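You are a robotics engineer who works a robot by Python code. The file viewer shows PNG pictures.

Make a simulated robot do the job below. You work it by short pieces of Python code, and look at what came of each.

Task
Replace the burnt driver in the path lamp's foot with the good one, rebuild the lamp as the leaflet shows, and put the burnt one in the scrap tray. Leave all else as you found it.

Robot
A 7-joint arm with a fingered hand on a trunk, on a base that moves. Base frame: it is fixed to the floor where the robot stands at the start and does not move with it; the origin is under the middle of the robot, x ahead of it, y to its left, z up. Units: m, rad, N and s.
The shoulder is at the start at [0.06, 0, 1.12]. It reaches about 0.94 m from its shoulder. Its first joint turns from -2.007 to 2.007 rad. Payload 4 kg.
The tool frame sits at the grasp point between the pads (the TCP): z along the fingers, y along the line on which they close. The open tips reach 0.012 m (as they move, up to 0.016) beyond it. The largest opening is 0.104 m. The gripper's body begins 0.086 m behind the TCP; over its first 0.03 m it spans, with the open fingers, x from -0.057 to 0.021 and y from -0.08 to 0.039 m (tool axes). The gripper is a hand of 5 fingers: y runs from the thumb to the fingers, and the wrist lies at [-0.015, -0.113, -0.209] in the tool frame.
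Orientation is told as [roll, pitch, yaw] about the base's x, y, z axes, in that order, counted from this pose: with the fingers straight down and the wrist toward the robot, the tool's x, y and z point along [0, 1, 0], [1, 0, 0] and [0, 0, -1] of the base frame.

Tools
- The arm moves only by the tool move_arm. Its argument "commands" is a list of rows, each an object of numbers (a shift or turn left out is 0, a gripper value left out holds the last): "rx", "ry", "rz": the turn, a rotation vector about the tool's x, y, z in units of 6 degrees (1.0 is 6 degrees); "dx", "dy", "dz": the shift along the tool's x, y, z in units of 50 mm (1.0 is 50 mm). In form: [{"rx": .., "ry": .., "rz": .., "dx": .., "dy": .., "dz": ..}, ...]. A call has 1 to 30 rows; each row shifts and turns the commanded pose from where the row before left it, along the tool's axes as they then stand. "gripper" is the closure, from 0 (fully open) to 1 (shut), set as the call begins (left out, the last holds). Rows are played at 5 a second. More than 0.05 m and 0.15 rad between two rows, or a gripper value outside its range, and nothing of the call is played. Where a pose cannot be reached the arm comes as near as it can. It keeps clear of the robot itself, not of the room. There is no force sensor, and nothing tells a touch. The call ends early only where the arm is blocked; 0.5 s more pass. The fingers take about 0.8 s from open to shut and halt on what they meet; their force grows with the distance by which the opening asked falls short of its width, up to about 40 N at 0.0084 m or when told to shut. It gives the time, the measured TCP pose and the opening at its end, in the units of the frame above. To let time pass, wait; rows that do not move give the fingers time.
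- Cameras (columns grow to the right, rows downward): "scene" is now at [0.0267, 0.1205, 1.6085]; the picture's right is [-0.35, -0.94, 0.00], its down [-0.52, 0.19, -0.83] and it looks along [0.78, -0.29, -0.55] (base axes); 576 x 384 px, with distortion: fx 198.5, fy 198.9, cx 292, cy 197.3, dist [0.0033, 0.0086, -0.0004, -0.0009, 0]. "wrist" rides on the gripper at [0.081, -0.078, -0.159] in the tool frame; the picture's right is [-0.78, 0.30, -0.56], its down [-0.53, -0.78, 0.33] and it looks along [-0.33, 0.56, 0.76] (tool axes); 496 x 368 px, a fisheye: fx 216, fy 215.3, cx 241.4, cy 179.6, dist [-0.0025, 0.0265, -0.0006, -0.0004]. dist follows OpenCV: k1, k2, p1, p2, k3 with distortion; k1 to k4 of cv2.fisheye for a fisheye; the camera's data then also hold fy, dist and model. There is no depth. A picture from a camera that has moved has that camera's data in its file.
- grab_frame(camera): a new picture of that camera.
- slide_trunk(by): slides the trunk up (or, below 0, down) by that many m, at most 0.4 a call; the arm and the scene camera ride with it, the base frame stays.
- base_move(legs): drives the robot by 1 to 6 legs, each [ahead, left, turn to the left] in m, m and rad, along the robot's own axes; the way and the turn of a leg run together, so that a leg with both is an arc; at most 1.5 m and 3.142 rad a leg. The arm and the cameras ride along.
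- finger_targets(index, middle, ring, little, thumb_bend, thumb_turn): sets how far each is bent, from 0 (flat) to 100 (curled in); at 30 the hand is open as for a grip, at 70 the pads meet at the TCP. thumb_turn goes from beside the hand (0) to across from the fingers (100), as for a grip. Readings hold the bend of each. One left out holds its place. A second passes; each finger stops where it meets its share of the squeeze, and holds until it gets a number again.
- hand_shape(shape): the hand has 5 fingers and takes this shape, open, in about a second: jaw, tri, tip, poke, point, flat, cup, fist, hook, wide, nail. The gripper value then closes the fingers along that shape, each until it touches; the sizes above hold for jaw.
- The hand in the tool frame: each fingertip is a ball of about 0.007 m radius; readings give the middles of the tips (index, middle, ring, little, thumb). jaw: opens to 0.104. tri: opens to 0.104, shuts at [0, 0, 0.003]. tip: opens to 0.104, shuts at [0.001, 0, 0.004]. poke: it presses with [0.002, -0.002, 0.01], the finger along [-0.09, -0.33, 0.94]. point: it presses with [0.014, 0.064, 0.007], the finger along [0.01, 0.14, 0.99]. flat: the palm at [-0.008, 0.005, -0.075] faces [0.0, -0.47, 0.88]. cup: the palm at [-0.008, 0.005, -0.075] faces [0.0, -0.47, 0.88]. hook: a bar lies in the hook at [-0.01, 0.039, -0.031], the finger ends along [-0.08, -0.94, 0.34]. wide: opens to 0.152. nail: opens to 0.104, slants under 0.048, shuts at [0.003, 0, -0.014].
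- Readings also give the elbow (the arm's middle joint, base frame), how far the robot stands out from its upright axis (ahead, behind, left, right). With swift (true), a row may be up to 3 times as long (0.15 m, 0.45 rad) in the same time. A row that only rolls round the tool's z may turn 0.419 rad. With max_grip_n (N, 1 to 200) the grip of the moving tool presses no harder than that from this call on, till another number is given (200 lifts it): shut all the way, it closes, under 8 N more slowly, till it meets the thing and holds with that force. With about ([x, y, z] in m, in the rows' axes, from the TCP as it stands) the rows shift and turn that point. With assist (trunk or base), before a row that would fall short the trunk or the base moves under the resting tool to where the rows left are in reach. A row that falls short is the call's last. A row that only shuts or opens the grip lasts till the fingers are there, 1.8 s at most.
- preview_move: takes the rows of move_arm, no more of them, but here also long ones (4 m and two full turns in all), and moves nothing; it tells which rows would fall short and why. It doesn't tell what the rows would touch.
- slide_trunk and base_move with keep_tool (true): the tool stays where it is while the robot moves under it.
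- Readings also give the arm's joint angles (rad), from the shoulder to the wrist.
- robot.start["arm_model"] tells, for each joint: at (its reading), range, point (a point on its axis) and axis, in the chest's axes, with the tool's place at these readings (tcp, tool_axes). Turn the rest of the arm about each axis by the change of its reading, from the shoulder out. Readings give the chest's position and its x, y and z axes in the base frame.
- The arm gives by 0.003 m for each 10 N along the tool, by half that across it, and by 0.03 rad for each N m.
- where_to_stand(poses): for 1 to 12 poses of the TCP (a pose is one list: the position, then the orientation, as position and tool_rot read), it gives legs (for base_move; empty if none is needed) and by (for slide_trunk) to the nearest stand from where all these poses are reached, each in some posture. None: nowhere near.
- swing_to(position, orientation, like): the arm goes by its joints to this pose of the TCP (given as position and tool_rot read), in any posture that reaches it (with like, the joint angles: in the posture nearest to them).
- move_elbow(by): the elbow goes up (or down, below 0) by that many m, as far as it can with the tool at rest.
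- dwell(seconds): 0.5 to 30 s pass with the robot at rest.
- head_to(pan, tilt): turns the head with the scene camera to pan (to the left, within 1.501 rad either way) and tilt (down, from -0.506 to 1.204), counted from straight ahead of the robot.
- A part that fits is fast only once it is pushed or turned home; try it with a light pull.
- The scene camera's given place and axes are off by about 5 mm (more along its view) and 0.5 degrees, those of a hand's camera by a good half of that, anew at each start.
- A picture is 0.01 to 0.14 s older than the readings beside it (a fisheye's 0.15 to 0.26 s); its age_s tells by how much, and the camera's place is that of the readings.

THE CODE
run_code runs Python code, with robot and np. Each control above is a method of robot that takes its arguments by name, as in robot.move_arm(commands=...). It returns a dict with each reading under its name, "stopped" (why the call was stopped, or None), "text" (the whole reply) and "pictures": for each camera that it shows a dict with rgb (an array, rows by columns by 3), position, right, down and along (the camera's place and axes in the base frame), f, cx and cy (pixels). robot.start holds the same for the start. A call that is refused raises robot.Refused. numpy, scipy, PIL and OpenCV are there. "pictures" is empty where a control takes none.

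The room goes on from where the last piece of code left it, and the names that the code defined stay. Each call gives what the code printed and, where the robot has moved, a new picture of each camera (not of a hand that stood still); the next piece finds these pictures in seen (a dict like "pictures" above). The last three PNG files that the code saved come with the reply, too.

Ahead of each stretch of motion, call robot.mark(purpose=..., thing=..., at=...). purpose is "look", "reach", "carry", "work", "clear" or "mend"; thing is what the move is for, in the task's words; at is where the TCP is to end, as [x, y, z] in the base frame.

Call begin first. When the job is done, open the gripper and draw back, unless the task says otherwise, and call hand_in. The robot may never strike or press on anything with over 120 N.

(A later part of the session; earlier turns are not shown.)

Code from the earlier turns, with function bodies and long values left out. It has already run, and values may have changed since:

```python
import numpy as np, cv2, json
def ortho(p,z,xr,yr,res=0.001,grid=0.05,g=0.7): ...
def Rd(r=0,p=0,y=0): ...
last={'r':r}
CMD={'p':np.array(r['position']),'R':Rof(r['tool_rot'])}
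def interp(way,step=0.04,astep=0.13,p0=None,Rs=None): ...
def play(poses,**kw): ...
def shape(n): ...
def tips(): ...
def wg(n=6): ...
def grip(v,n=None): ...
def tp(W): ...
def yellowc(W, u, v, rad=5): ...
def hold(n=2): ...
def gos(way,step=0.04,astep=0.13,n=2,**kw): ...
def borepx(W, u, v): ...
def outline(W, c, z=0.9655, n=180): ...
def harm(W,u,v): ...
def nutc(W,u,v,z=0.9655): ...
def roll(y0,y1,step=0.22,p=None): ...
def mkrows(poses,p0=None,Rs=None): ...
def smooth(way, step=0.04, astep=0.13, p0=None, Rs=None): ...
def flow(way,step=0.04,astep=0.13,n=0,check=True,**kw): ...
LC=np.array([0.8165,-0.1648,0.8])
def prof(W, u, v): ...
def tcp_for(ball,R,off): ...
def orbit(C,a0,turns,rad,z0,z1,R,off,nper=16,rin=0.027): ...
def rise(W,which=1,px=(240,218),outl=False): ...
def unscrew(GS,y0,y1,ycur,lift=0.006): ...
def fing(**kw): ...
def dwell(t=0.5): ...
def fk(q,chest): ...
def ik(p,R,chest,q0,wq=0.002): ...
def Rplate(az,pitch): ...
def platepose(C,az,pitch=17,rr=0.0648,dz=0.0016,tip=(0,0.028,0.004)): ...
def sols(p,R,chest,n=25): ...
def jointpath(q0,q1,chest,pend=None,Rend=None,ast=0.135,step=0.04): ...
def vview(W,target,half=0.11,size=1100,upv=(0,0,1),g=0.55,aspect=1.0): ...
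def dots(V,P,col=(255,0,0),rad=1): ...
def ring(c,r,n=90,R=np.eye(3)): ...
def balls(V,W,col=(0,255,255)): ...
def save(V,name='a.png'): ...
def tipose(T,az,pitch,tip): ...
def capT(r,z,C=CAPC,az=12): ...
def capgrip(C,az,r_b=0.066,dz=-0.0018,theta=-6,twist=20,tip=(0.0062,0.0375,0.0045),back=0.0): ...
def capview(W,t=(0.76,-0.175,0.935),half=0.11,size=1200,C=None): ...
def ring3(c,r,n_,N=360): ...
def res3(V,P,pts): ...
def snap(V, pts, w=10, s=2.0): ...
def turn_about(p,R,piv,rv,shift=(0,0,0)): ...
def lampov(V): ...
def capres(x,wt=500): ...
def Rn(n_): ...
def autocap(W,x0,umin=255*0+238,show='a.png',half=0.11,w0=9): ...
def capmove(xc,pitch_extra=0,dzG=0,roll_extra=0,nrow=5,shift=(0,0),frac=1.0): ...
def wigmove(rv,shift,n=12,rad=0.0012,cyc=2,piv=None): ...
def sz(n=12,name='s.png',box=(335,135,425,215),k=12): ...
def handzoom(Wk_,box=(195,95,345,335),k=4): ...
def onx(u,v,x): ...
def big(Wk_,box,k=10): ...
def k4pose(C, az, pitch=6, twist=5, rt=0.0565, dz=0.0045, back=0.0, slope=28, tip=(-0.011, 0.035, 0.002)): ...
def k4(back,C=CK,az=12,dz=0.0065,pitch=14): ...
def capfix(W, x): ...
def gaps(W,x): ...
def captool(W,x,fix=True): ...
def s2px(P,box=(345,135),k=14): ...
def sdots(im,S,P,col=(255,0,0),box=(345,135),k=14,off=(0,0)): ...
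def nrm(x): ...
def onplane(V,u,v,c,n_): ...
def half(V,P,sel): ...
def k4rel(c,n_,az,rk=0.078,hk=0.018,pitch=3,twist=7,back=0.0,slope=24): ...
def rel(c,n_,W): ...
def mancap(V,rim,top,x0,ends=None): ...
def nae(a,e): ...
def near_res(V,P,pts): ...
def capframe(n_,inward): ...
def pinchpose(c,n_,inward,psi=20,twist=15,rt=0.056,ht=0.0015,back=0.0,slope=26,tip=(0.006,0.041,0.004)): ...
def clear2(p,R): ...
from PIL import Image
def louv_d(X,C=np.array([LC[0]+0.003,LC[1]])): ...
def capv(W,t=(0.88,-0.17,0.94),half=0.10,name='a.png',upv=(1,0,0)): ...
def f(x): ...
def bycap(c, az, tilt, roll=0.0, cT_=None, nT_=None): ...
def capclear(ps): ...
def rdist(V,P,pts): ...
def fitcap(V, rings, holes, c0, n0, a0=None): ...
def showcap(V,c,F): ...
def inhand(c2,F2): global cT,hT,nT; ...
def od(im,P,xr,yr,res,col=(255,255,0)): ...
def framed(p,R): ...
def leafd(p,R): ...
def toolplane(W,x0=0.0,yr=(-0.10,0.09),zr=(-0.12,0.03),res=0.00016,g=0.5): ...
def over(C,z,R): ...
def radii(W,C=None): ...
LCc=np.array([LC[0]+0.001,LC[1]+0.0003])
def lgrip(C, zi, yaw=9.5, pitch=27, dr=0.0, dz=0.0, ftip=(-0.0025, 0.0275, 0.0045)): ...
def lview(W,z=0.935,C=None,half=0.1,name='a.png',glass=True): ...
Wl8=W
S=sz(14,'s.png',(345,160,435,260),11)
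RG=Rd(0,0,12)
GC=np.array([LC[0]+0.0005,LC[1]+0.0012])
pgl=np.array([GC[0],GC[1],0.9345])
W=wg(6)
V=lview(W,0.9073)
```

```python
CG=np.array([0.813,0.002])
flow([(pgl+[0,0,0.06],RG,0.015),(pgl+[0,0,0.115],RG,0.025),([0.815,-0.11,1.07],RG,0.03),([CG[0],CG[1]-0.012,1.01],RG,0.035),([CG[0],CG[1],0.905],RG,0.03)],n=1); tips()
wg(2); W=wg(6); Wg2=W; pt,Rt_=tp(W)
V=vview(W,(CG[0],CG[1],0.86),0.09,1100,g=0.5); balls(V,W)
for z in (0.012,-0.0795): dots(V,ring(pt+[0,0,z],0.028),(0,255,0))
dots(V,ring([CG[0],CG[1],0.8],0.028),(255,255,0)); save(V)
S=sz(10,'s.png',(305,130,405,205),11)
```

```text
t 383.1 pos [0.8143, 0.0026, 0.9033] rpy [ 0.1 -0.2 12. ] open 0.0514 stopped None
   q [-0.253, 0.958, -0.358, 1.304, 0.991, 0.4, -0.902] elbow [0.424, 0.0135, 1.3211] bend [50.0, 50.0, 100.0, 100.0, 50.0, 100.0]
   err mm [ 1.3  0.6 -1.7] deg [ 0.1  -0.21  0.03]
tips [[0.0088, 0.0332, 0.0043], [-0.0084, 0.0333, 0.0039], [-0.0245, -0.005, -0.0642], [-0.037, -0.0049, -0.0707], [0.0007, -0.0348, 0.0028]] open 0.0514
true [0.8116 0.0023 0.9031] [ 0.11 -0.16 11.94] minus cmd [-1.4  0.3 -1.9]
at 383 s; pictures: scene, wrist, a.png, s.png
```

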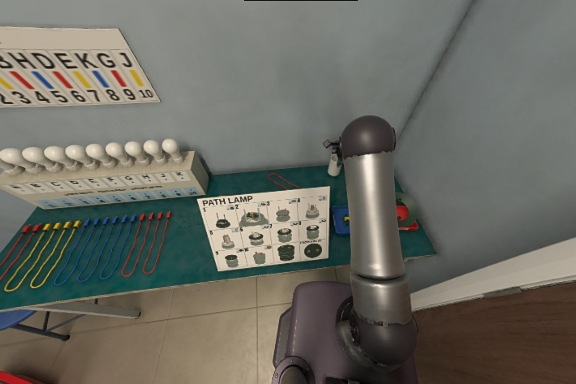

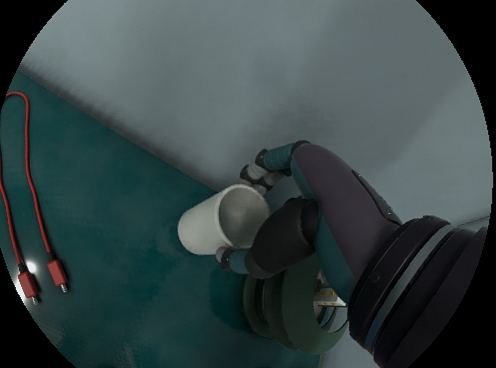

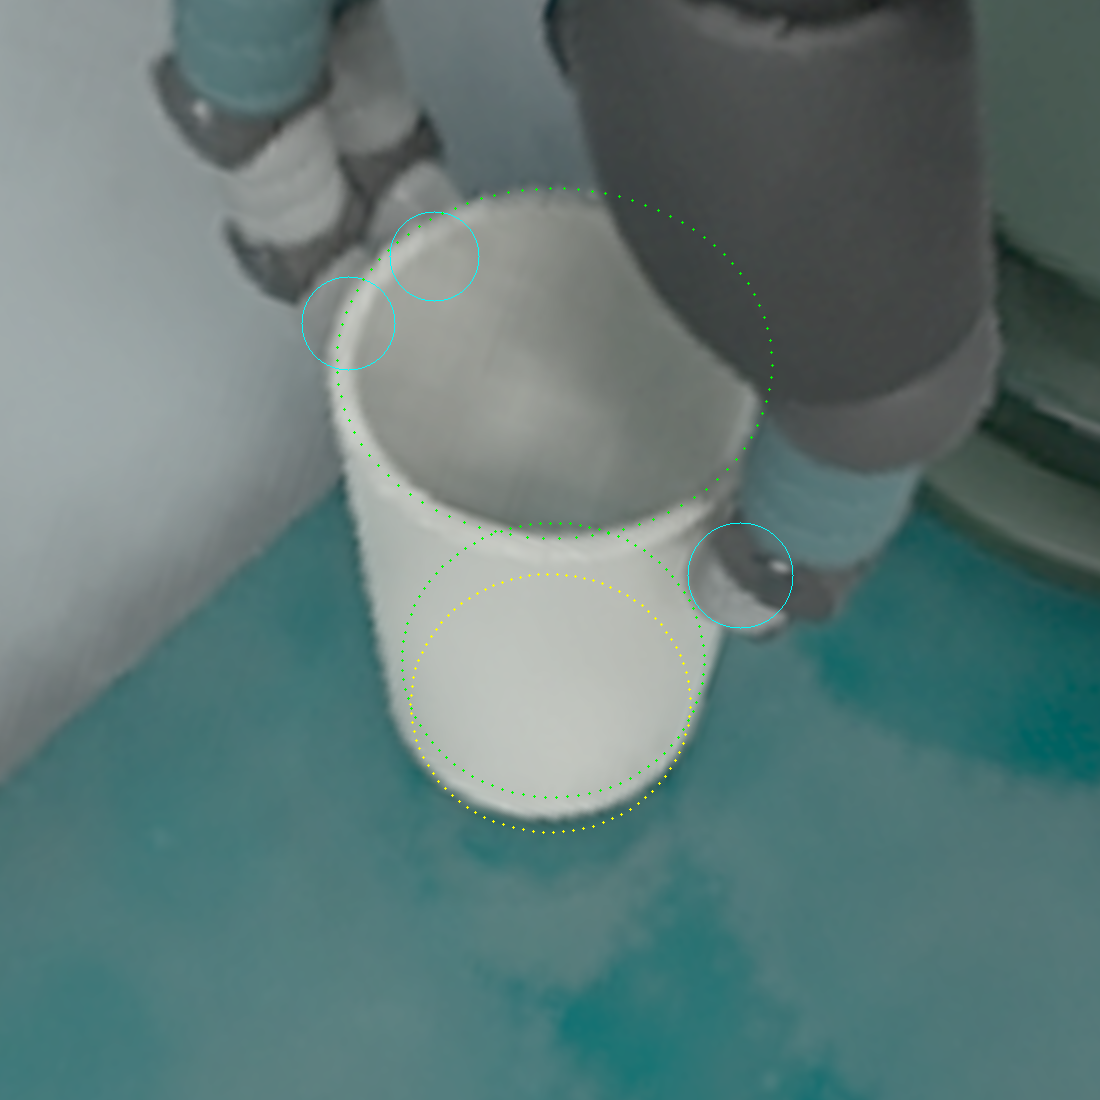

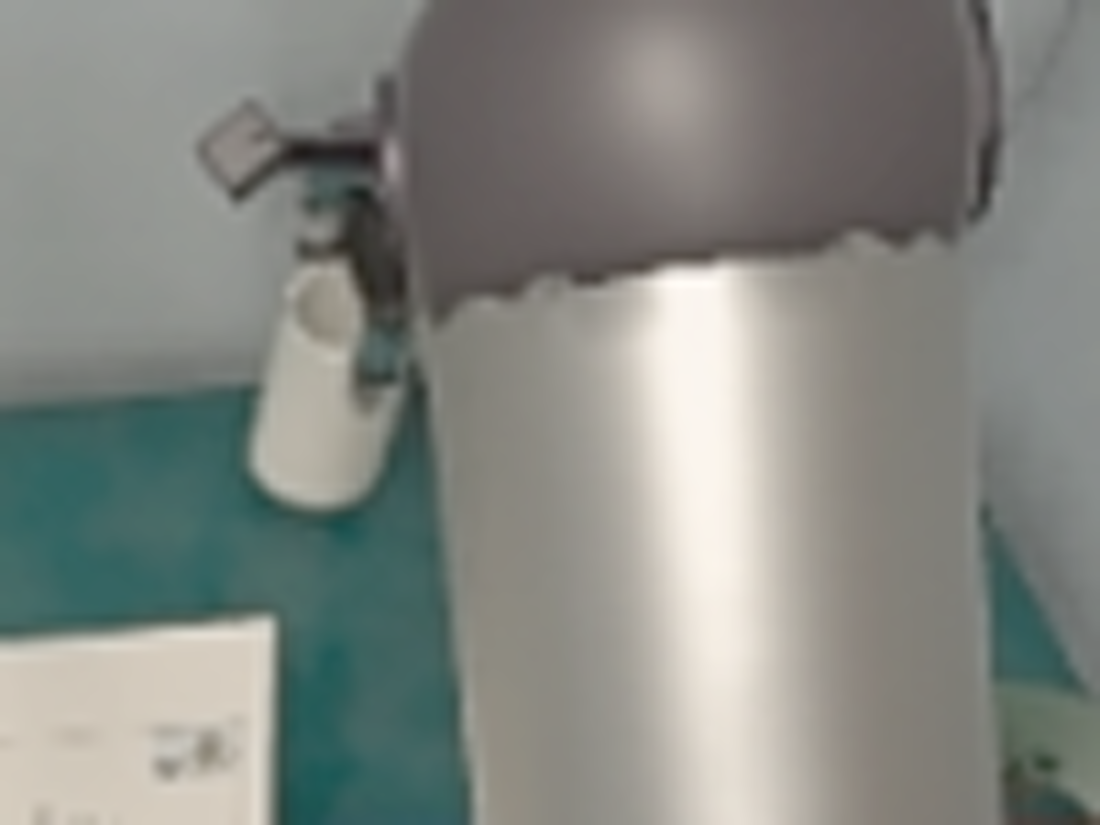

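```python
gos([([CG[0],CG[1],0.888],RG,0.01),([CG[0],CG[1],0.8795],RG,0.004)],n=1); tips()
wg(2); W=wg(6); Wg3=W; pt,Rt_=tp(W)
def pair(Wa,Wb,box,k=7): Image.fromarray(np.hstack([big(Wa,box,k),big(Wb,box,k)])).save('a.png')
pair(Wg2,Wg3,(170,170,280,280),6)
```

```text
t 384.5 pos [0.8135, 0.003, 0.8826] rpy [ 0.1 -0.3 12. ] open 0.0516 stopped None
   q [-0.223, 0.993, -0.307, 1.299, 1.012, 0.354, -0.946] elbow [0.4316, 0.0081, 1.31] bend [50.0, 50.0, 100.0, 100.0, 50.0, 100.0]
   err mm [0.5 1.  3.1] deg [ 0.17 -0.26  0.03]
tips [[0.0088, 0.0332, 0.0043], [-0.0084, 0.0333, 0.0039], [-0.0245, -0.005, -0.0642], [-0.037, -0.0049, -0.0707], [0.0013, -0.0341, 0.0034]] open 0.0516
true [0.8125 0.0027 0.8816] [ 0.13 -0.15 12.04] minus cmd [-0.5  0.7  2.1]
at 384 s; pictures: scene, wrist, a.png
```

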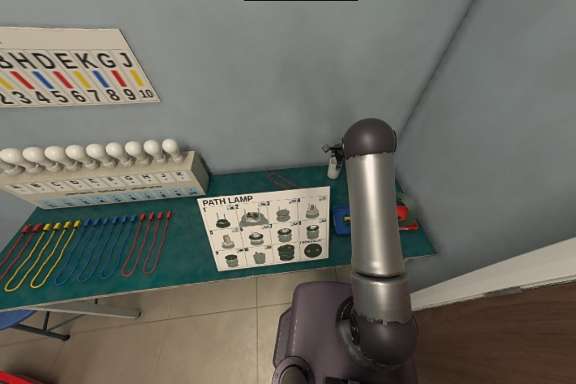

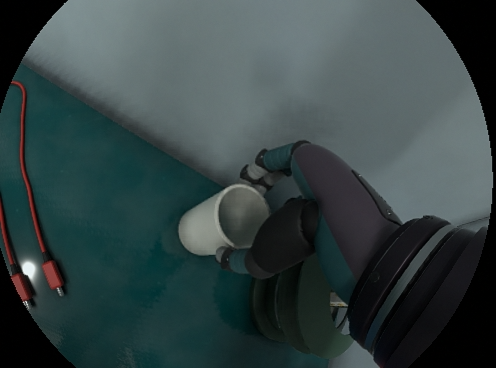

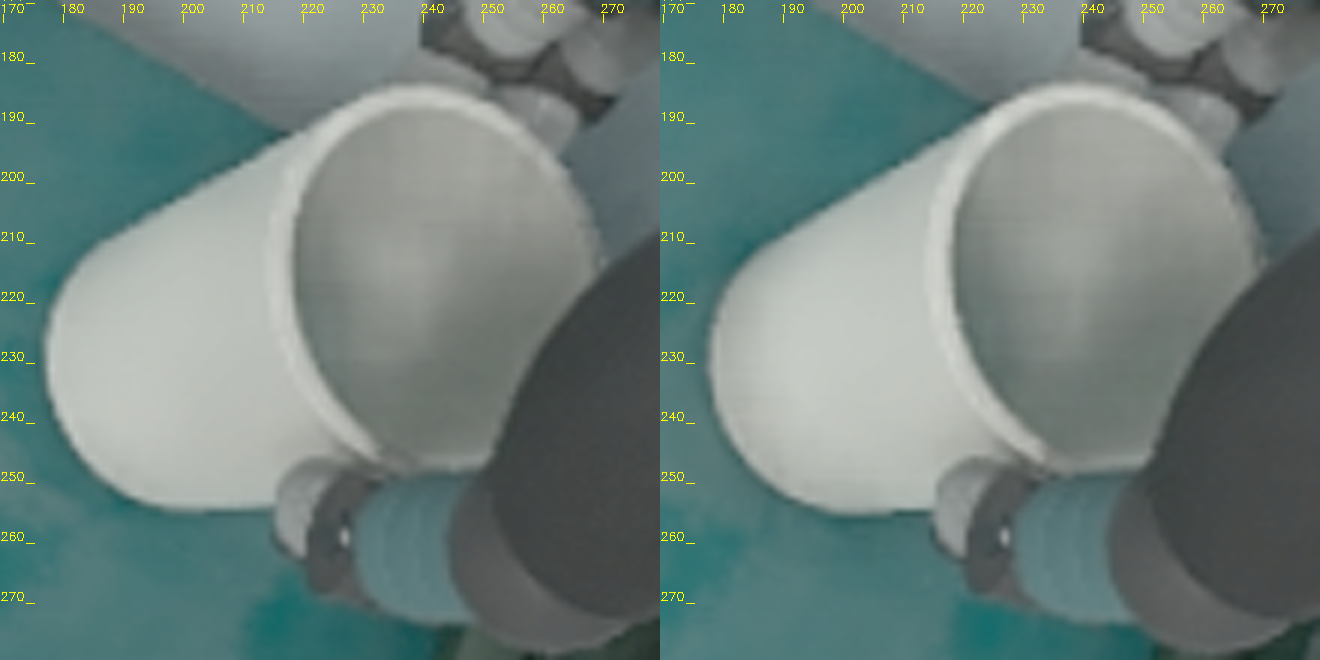

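```python
robot.mark(purpose='clear',thing='the glass tube',at=[CG[0],CG[1],0.95])
grip(0.27)
RL=Rd(0,0,20)
flow([([CG[0],CG[1],0.915],RG,0.02),([CG[0],CG[1]-0.02,0.985],RG),([0.815,-0.10,1.02],Rd(0,0,16)),(over(LCc,1.01,RL),RL)])
robot.mark(purpose='reach',thing='the second louvre',at=over(LCc,0.90,RL).tolist())
shape('jaw'); fing(index=49,middle=49,thumb_bend=49,ring=12,little=12)
flow([(over(LCc,0.94,RL),RL,0.025),(over(LCc,0.925,RL),RL,0.012)],n=2,max_grip_n=14)
print(last['r']['bend'],last['r']['fingertips'])
wg(2); W=wg(6); Wm1=W; tp(W); radii(W); V=lview(W,0.9073,glass=False)
```

```text
t 385.9 pos [0.8126, 0.0022, 0.8788] rpy [ 0.1 -0.1 12. ] open 0.0778 stopped None
   q [-0.22, 0.997, -0.302, 1.302, 1.016, 0.349, -0.953] elbow [0.4346, 0.0037, 1.3099] bend [41.0, 41.0, 95.0, 98.0, 40.0, 99.0]
tips [[0.0091, 0.045, 0.0032], [-0.0082, 0.0454, 0.003], [-0.025, -0.0071, -0.0557], [-0.0375, -0.0073, -0.0648], [0.0001, -0.0461, 0.0031]] open 0.0778
t 388.1 pos [0.8127, -0.1624, 1.0141] rpy [-0.1  0.3 20.1] open 0.0778 stopped None
   q [0.059, 0.866, -0.401, 1.117, 0.937, 0.831, -1.124] elbow [0.4135, -0.0769, 1.3465] bend [41.0, 41.0, 95.0, 96.0, 40.0, 99.0]
   err mm [-4.1  0.2  4.1] deg [-0.21  0.23  0.11]
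jaw 0.0984 [31.0, 30.0, 36.0, 40.0, 33.0, 97.0] [[0.0064, 0.0571, 0.0027], [-0.0109, 0.0579, 0.0042], [-0.0275, 0.0505, 0.0022], [-0.0439, 0.0474, -0.0144], [-0.0002, -0.0591, 0.0026]]
bend [34.0, 48.0, 17.0, 24.0, 35.0, 97.0] open 0.0915 
  tips [[0.0075, 0.0524, 0.0039], [-0.0106, 0.0353, 0.0045], [-0.0295, 0.0769, -0.0079], [-0.0456, 0.0609, -0.0222], [0.0021, -0.053, 0.0028]] 
  span [0.1055 0.0892 0.1341 0.126 ]
t 392.5 pos [0.8169, -0.1634, 0.9263] rpy [-0.1  0.2 20. ] open 0.0558 stopped None
   q [0.112, 0.986, -0.297, 1.148, 1.005, 0.684, -1.258] elbow [0.4345, -0.0925, 1.3105] bend [49.0, 49.0, 12.0, 16.0, 52.0, 97.0]
   err mm [ 0.1 -0.8  1.3] deg [-0.19  0.18 -0.  ]
[49.0, 49.0, 12.0, 16.0, 52.0, 97.0] [[0.0057, 0.0348, 0.004], [-0.011, 0.034, 0.0041], [-0.0294, 0.0848, -0.0127], [-0.0479, 0.0662, -0.0254], [0.0041, -0.0357, 0.0028]]
true [ 0.8151 -0.1646  0.9256] [-0.17  0.19 20.01] minus cmd [-1.7 -2.   0.6]
tip r [0.0341 0.0343 0.0884 0.0803 0.0373] z [0.9215 0.9214 0.9381 0.9509 0.9229]
at 393 s; pictures: scene, wrist, a.png
```

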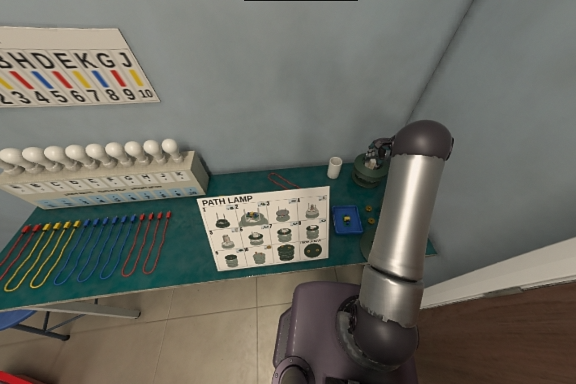

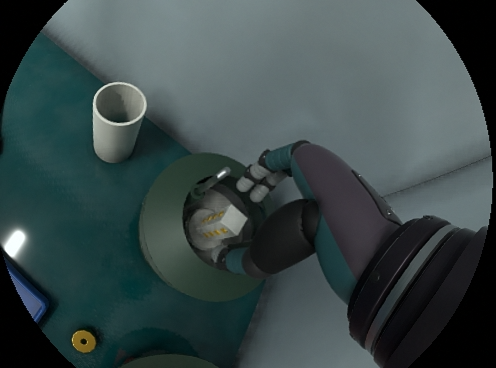

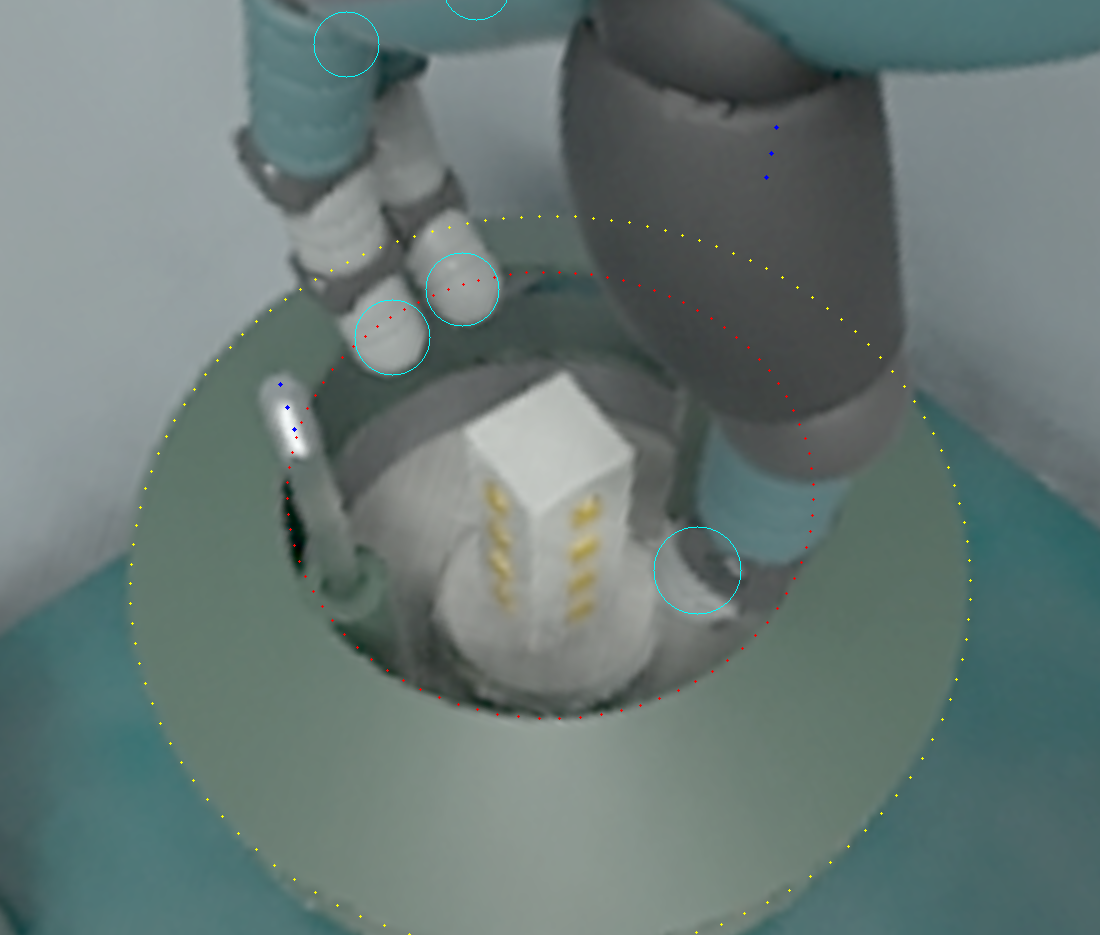

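```python
gos([(over(LCc,0.899,RL),RL,0.009)],n=1)
robot.mark(purpose='work',thing='the second louvre',at=CMD['p'].tolist())
fing(index=42,middle=42,thumb_bend=39,thumb_turn=100)
wg(2); W=wg(6); Wm2=W; tp(W); radii(W); V=lview(W,0.9073,glass=False)
```

```text
t 393.9 pos [0.8183, -0.1631, 0.904] rpy [-0.3 -0.4 19.9] open 0.0546 stopped None
   q [0.119, 1.026, -0.283, 1.148, 1.054, 0.649, -1.314] elbow [0.4454, -0.0964, 1.3011] bend [49.0, 50.0, 12.0, 15.0, 49.0, 97.0]
   err mm [ 1.5 -0.5  5. ] deg [-0.19 -0.49 -0.06]
bend [44.0, 49.0, 12.0, 14.0, 37.0, 99.0] open 0.0648 
  tips [[0.0064, 0.0397, 0.0037], [-0.0098, 0.0341, 0.0047], [-0.0294, 0.0848, -0.0127], [-0.0482, 0.0666, -0.026], [-0.0007, -0.0401, 0.0045]] 
  span [0.0801 0.0748 0.1293 0.1207]
true [ 0.8183 -0.1632  0.9031] [-0.31 -0.44 19.51] minus cmd [ 1.4 -0.5  4.1]
tip r [0.0426 0.0374 0.0914 0.0832 0.0379] z [0.8997 0.8988 0.9166 0.9299 0.8983]
at 395 s; pictures: scene, wrist, a.png
```

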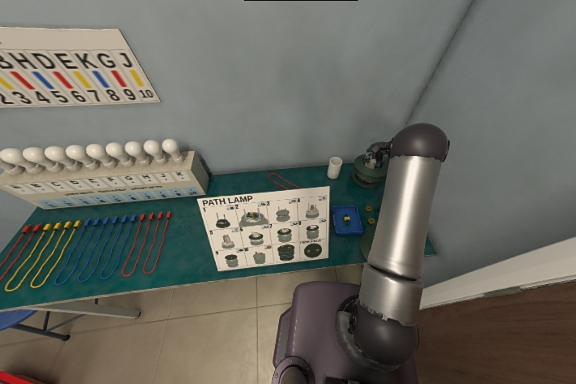

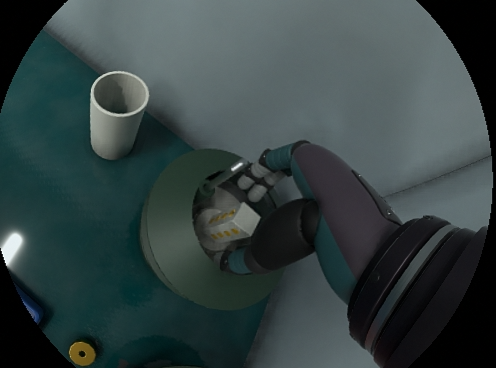

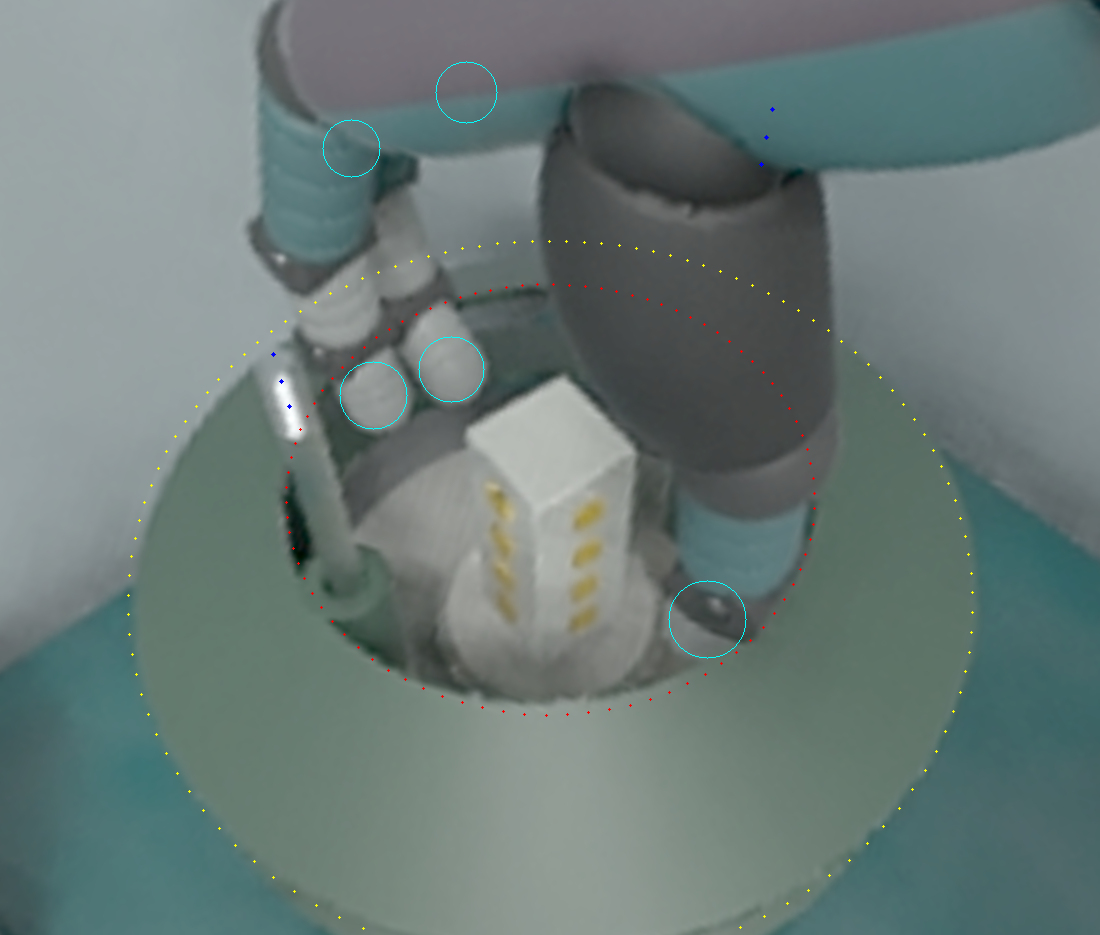

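```python
Image.fromarray(np.hstack([big(Wm1,(175,135,305,290),5),big(Wm2,(175,135,305,290),5)])).save('a.png')
S=sz(14,'s.png',(345,128,405,195),14)
print(last['r']['position'],last['r']['tool_rot'],CMD['p'])
```

```text
[0.8188, -0.162, 0.9039] [-0.005, -0.008, 0.343] [ 0.81681596 -0.16262061  0.899     ]
at 395 s; pictures: a.png, s.png
```

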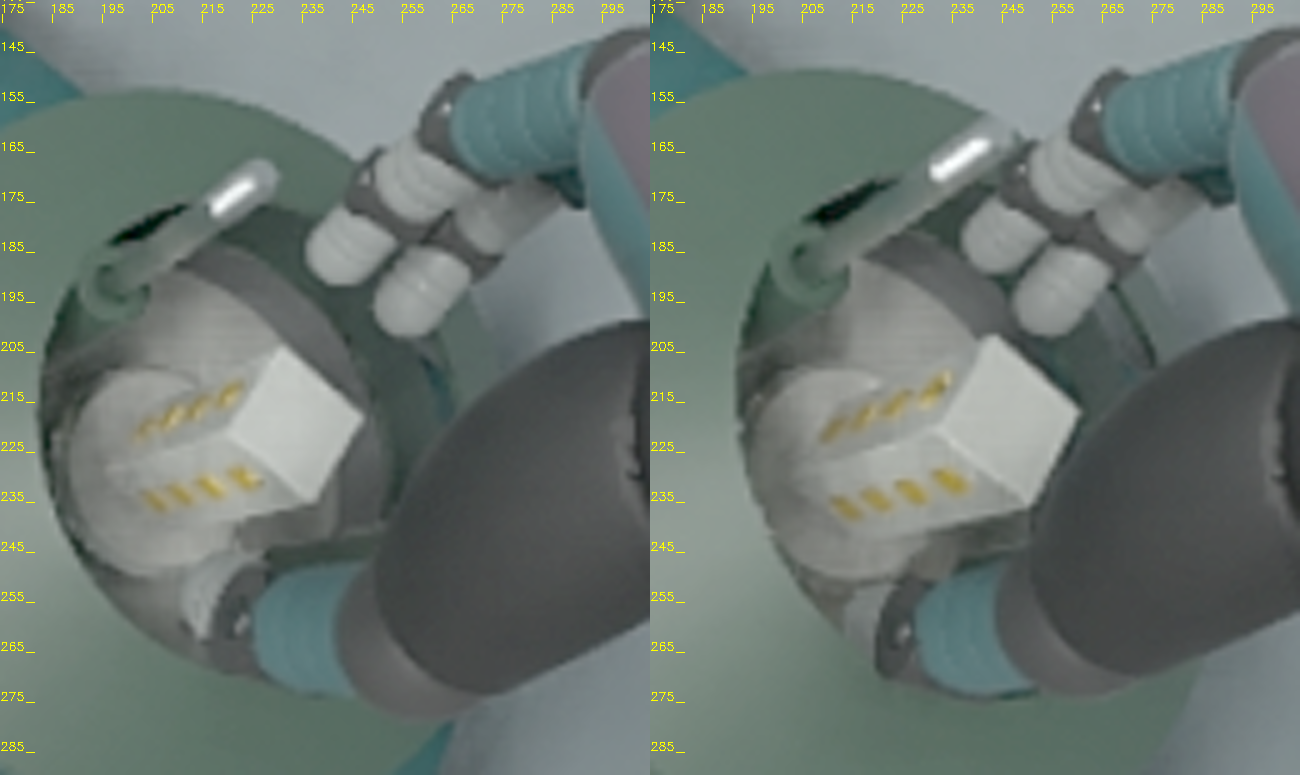

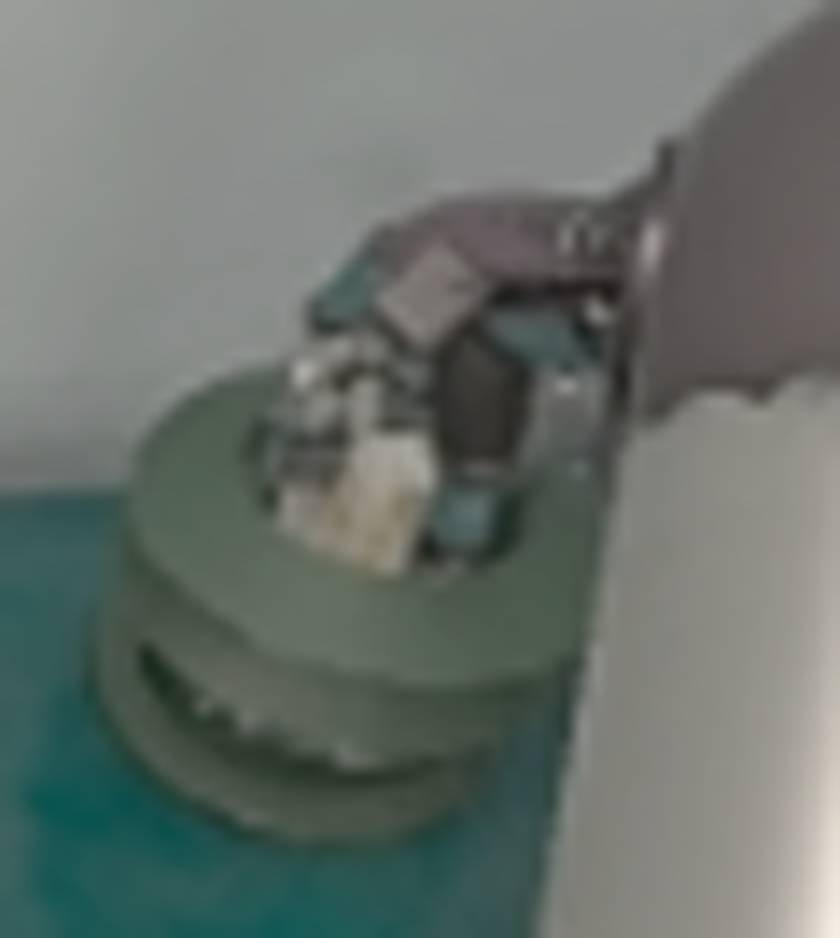

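```python
robot.mark(purpose='carry',thing='the second louvre',at=over(LCc,0.919,RL).tolist())
ps=interp([(over(LCc,0.903,RL),RL)]); play(ps*5)
print(last['r']['bend'],last['r']['fingertips'])
gos([(over(LCc,0.919,RL),RL,0.005)],n=1)
print(last['r']['bend'],last['r']['fingertips'])
wg(2); W=wg(6); Wm3=W; tp(W); radii(W); V=lview(W,0.9073+0.015,glass=False)
```

```text
t 396.0 pos [0.8185, -0.1622, 0.9042] rpy [-0.2 -0.4 19.7] open 0.0649 stopped None
   q [0.117, 1.021, -0.283, 1.154, 1.054, 0.646, -1.311] elbow [0.4451, -0.0949, 1.3023] bend [44.0, 48.0, 12.0, 14.0, 37.0, 99.0]
   err mm [1.7 0.4 1.2] deg [-0.03 -0.44 -0.29]
[44.0, 48.0, 12.0, 14.0, 37.0, 99.0] [[0.0064, 0.0397, 0.0037], [-0.0096, 0.0348, 0.0046], [-0.0294, 0.0848, -0.0127], [-0.0496, 0.0682, -0.0273], [-0.0001, -0.0398, 0.0049]]
t 397.3 pos [0.8162, -0.1649, 0.9186] rpy [-0.3  0.2 19.8] open 0.0662 stopped None
   q [0.108, 0.997, -0.3, 1.154, 1.026, 0.674, -1.278] elbow [0.4369, -0.0914, 1.3088] bend [43.0, 45.0, 12.0, 12.0, 42.0, 99.0]
   err mm [-0.6 -2.3 -0.4] deg [-0.33  0.06 -0.18]
[43.0, 45.0, 12.0, 12.0, 42.0, 99.0] [[0.0065, 0.0435, 0.0042], [-0.0125, 0.0398, 0.0031], [-0.0294, 0.0848, -0.0127], [-0.0486, 0.0677, -0.0276], [-0.0011, -0.0376, 0.0035]]
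true [ 0.8153 -0.1641  0.9183] [-0.18  0.2  19.94] minus cmd [-1.5 -1.4 -0.7]
tip r [0.0433 0.0406 0.0886 0.082  0.0384] z [0.9139 0.9151 0.9308 0.9458 0.9149]
at 397 s; pictures: scene, wrist, a.png
```

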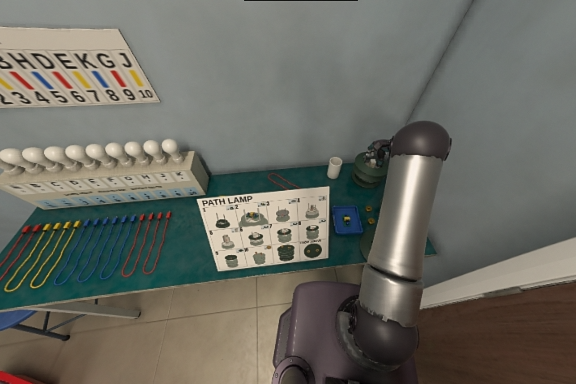

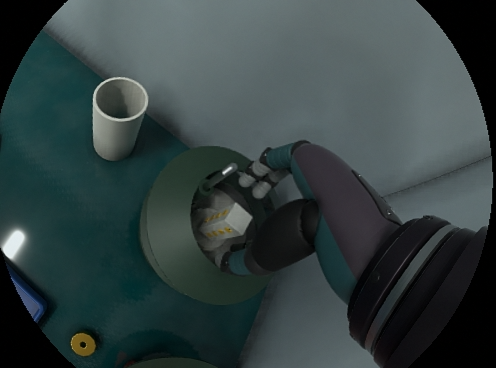

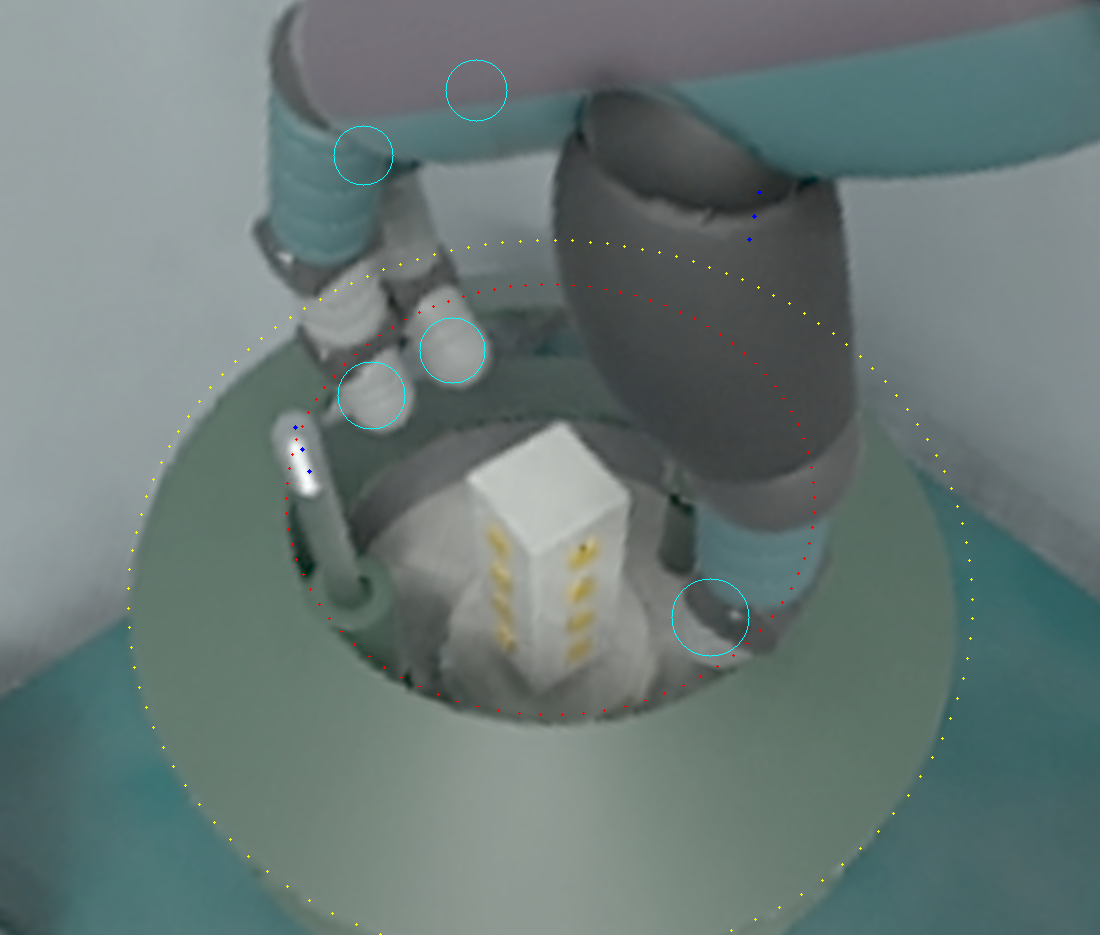

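```python
robot.mark(purpose='mend',thing='the second louvre',at=over(LCc,0.891,RL).tolist())
gos([(over(LCc,0.909,RL),RL,0.005)],n=0)
fing(index=56,middle=56,thumb_bend=56)
print(last['r']['bend'])
gos([(over(LCc,0.891,RL),RL,0.006)],n=2)
print(last['r']['bend'],last['r']['fingertips'])
wg(2); W=wg(6); Wm4=W; tp(W); radii(W); V=lview(W,0.9073,glass=False)
```

```text
t 398.2 pos [0.8168, -0.1631, 0.9083] rpy [-0.3  0.1 19.9] open 0.0663 stopped None
   q [0.113, 1.011, -0.288, 1.152, 1.033, 0.66, -1.292] elbow [0.4392, -0.091, 1.3049] bend [44.0, 45.0, 12.0, 11.0, 42.0, 99.0]
   err mm [-0.  -0.5 -0.7] deg [-0.29 -0.04 -0.12]
bend [50.0, 47.0, 12.0, 9.0, 53.0, 98.0] open 0.0464 
  tips [[0.0062, 0.0334, 0.0039], [-0.0111, 0.0368, 0.0048], [-0.0294, 0.0848, -0.0127], [-0.0487, 0.071, -0.0299], [0.0028, -0.0287, 0.003]] 
  span [0.0622 0.067  0.119  0.1169]
[50.0, 47.0, 12.0, 9.0, 53.0, 98.0]
t 400.3 pos [0.8178, -0.1622, 0.9022] rpy [-0.4 -1.7 19.9] open 0.0464 stopped None
   q [0.14, 1.025, -0.244, 1.161, 1.068, 0.62, -1.353] elbow [0.4417, -0.101, 1.2998] bend [50.0, 49.0, 12.0, 9.0, 50.0, 98.0]
   err mm [ 1.   0.4 11.2] deg [ 0.19 -1.7  -0.07]
[50.0, 49.0, 12.0, 9.0, 50.0, 98.0] [[0.0062, 0.0334, 0.0039], [-0.0102, 0.0338, 0.0037], [-0.0294, 0.0848, -0.0127], [-0.0487, 0.071, -0.0299], [0.0028, -0.0287, 0.003]]
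true [ 0.8167 -0.1632  0.9014] [-0.48 -1.73 19.92] minus cmd [-0.1 -0.6 10.4]
tip r [0.0351 0.0357 0.0896 0.085  0.0282] z [0.8985 0.8988 0.9169 0.9338 0.8975]
at 400 s; pictures: scene, wrist, a.png
```

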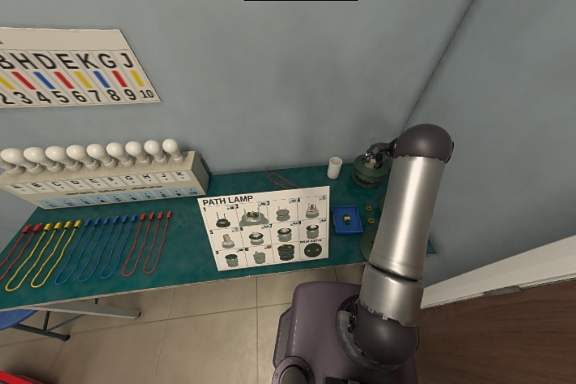

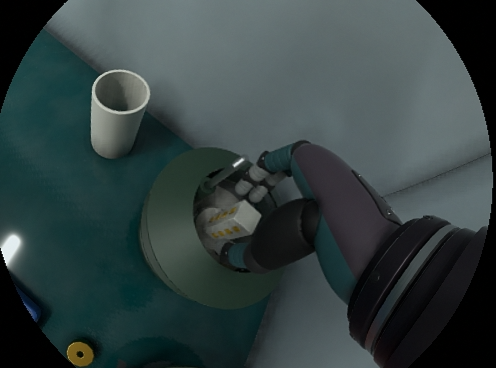

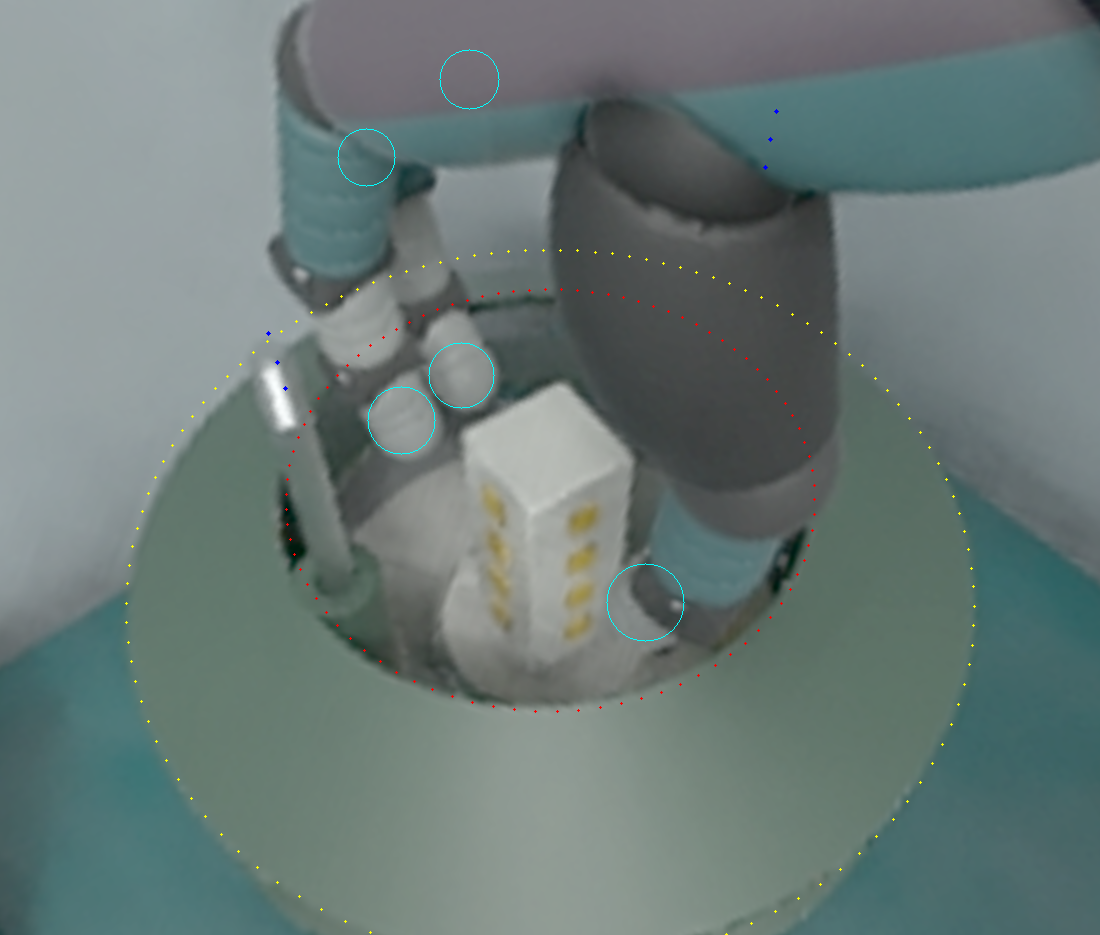

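```python
hy=RL[:,1]
gos([(over(LCc,0.908,RL)-0.003*hy,RL,0.01)],n=0)
fing(index=56,middle=56,thumb_bend=54)
if min(last['r']['bend'][:2])<53.5: dwell(0.7)
if min(last['r']['bend'][:2])>=53.5:
    gos([(over(LCc,0.892,RL)-0.001*hy,RL,0.006)],n=2)
print(last['r']['bend'],last['r']['fingertips'])
wg(2); W=wg(6); Wm5=W; tp(W); radii(W); V=lview(W,0.9073,glass=False)
```

```text
t 401.3 pos [0.8126, -0.1645, 0.9085] rpy [ 0.1 -0.1 20. ] open 0.0464 stopped None
   q [0.113, 1.007, -0.295, 1.164, 1.054, 0.667, -1.311] elbow [0.4425, -0.0912, 1.3071] bend [50.0, 48.0, 12.0, 9.0, 50.0, 98.0]
   err mm [-1.4 -0.9  0.5] deg [ 0.07 -0.03 -0.  ]
bend [56.0, 56.0, 12.0, 9.0, 48.0, 98.0] open 0.04 
  tips [[0.006, 0.0253, 0.0037], [-0.0109, 0.0257, 0.0043], [-0.0294, 0.0848, -0.0127], [-0.0487, 0.071, -0.0299], [0.0031, -0.0307, 0.0029]] 
  span [0.0561 0.0581 0.121  0.1188]
t 403.8 pos [0.814, -0.1631, 0.8925] rpy [ 0.1  0.1 20. ] open 0.0373 stopped None
   q [0.124, 1.038, -0.278, 1.154, 1.063, 0.646, -1.33] elbow [0.4455, -0.0961, 1.2975] bend [56.0, 55.0, 12.0, 9.0, 48.0, 98.0]
   err mm [-1.9 -0.1  0.5] deg [ 0.03  0.07 -0.  ]
[56.0, 55.0, 12.0, 9.0, 48.0, 98.0] [[0.006, 0.0253, 0.0037], [-0.0105, 0.026, 0.0052], [-0.0294, 0.0848, -0.0127], [-0.0487, 0.071, -0.0299], [0.0032, -0.027, 0.003]]
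true [ 0.8137 -0.1636  0.8929] [ 0.09  0.15 19.9 ] minus cmd [-2.2 -0.6  0.9]
tip r [0.0244 0.0252 0.087  0.0831 0.0297] z [0.8891 0.8876 0.9053 0.9225 0.89  ]
at 404 s; pictures: scene, wrist, a.png
```

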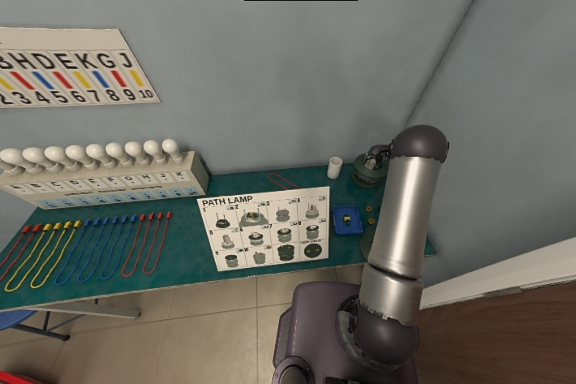

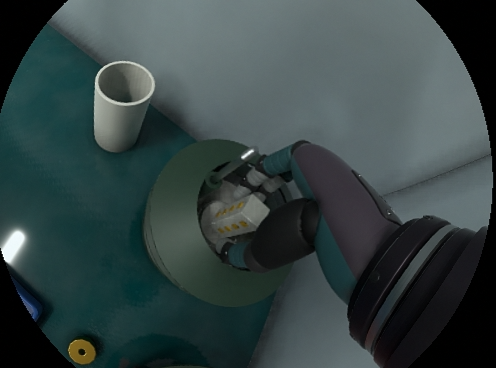

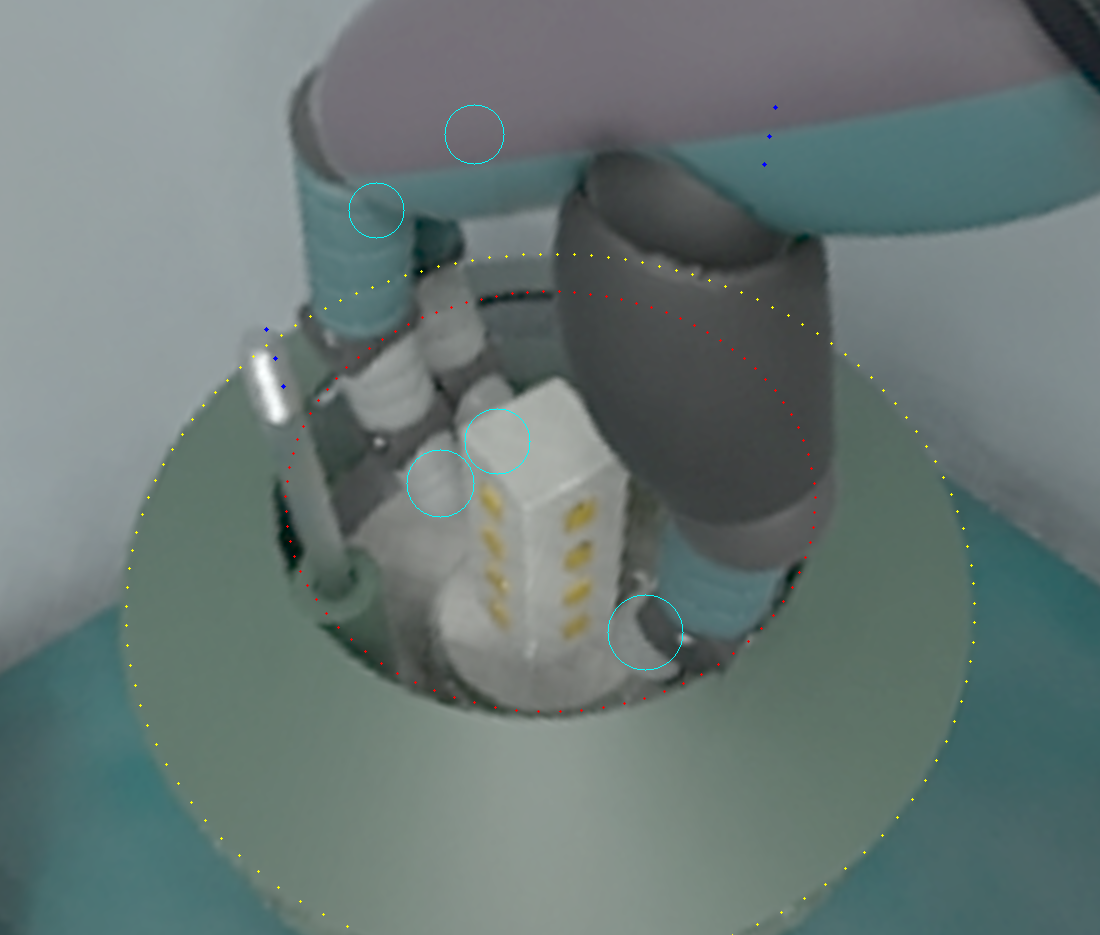

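```python
gos([(over(LCc,0.8875,RL)+0.002*hy,RL,0.003)],n=0)
robot.mark(purpose='work',thing='the second louvre',at=CMD['p'].tolist())
fing(index=46,middle=46,thumb_bend=42); dwell(0.8)
wg(2); W=wg(6); Wm6=W; tp(W); radii(W); V=lview(W,0.9073,glass=False,name='b.png')
```

```text
t 404.8 pos [0.8175, -0.1626, 0.8903] rpy [ 0.  -0.3 20.1] open 0.0381 stopped None
   q [0.127, 1.051, -0.269, 1.14, 1.068, 0.641, -1.335] elbow [0.4477, -0.0984, 1.2941] bend [56.0, 58.0, 12.0, 9.0, 48.0, 98.0]
   err mm [-1.2 -0.7  2.8] deg [ 0.12 -0.32  0.11]
bend [50.0, 62.0, 12.0, 9.0, 41.0, 98.0] open 0.0538 
  tips [[0.0059, 0.0325, 0.0048], [-0.01, 0.0191, 0.0023], [-0.0294, 0.0848, -0.0127], [-0.0487, 0.071, -0.0299], [0.002, -0.0357, 0.0052]] 
  span [0.0683 0.0562 0.1258 0.1232]
bend [50.0, 62.0, 12.0, 9.0, 40.0, 99.0] open 0.0538 
  tips [[0.0049, 0.033, 0.0047], [-0.01, 0.0191, 0.0023], [-0.0294, 0.0848, -0.0127], [-0.0487, 0.071, -0.0299], [0.002, -0.0357, 0.0052]] 
  span [0.0688 0.0562 0.1258 0.1232]
true [ 0.8181 -0.1621  0.8897] [ 0.04 -0.6  19.67] minus cmd [-0.6 -0.2  2.2]
tip r [0.0361 0.023  0.0913 0.0867 0.0335] z [0.8853 0.8876 0.9033 0.9203 0.8841]
at 407 s; pictures: scene, wrist, b.png
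```

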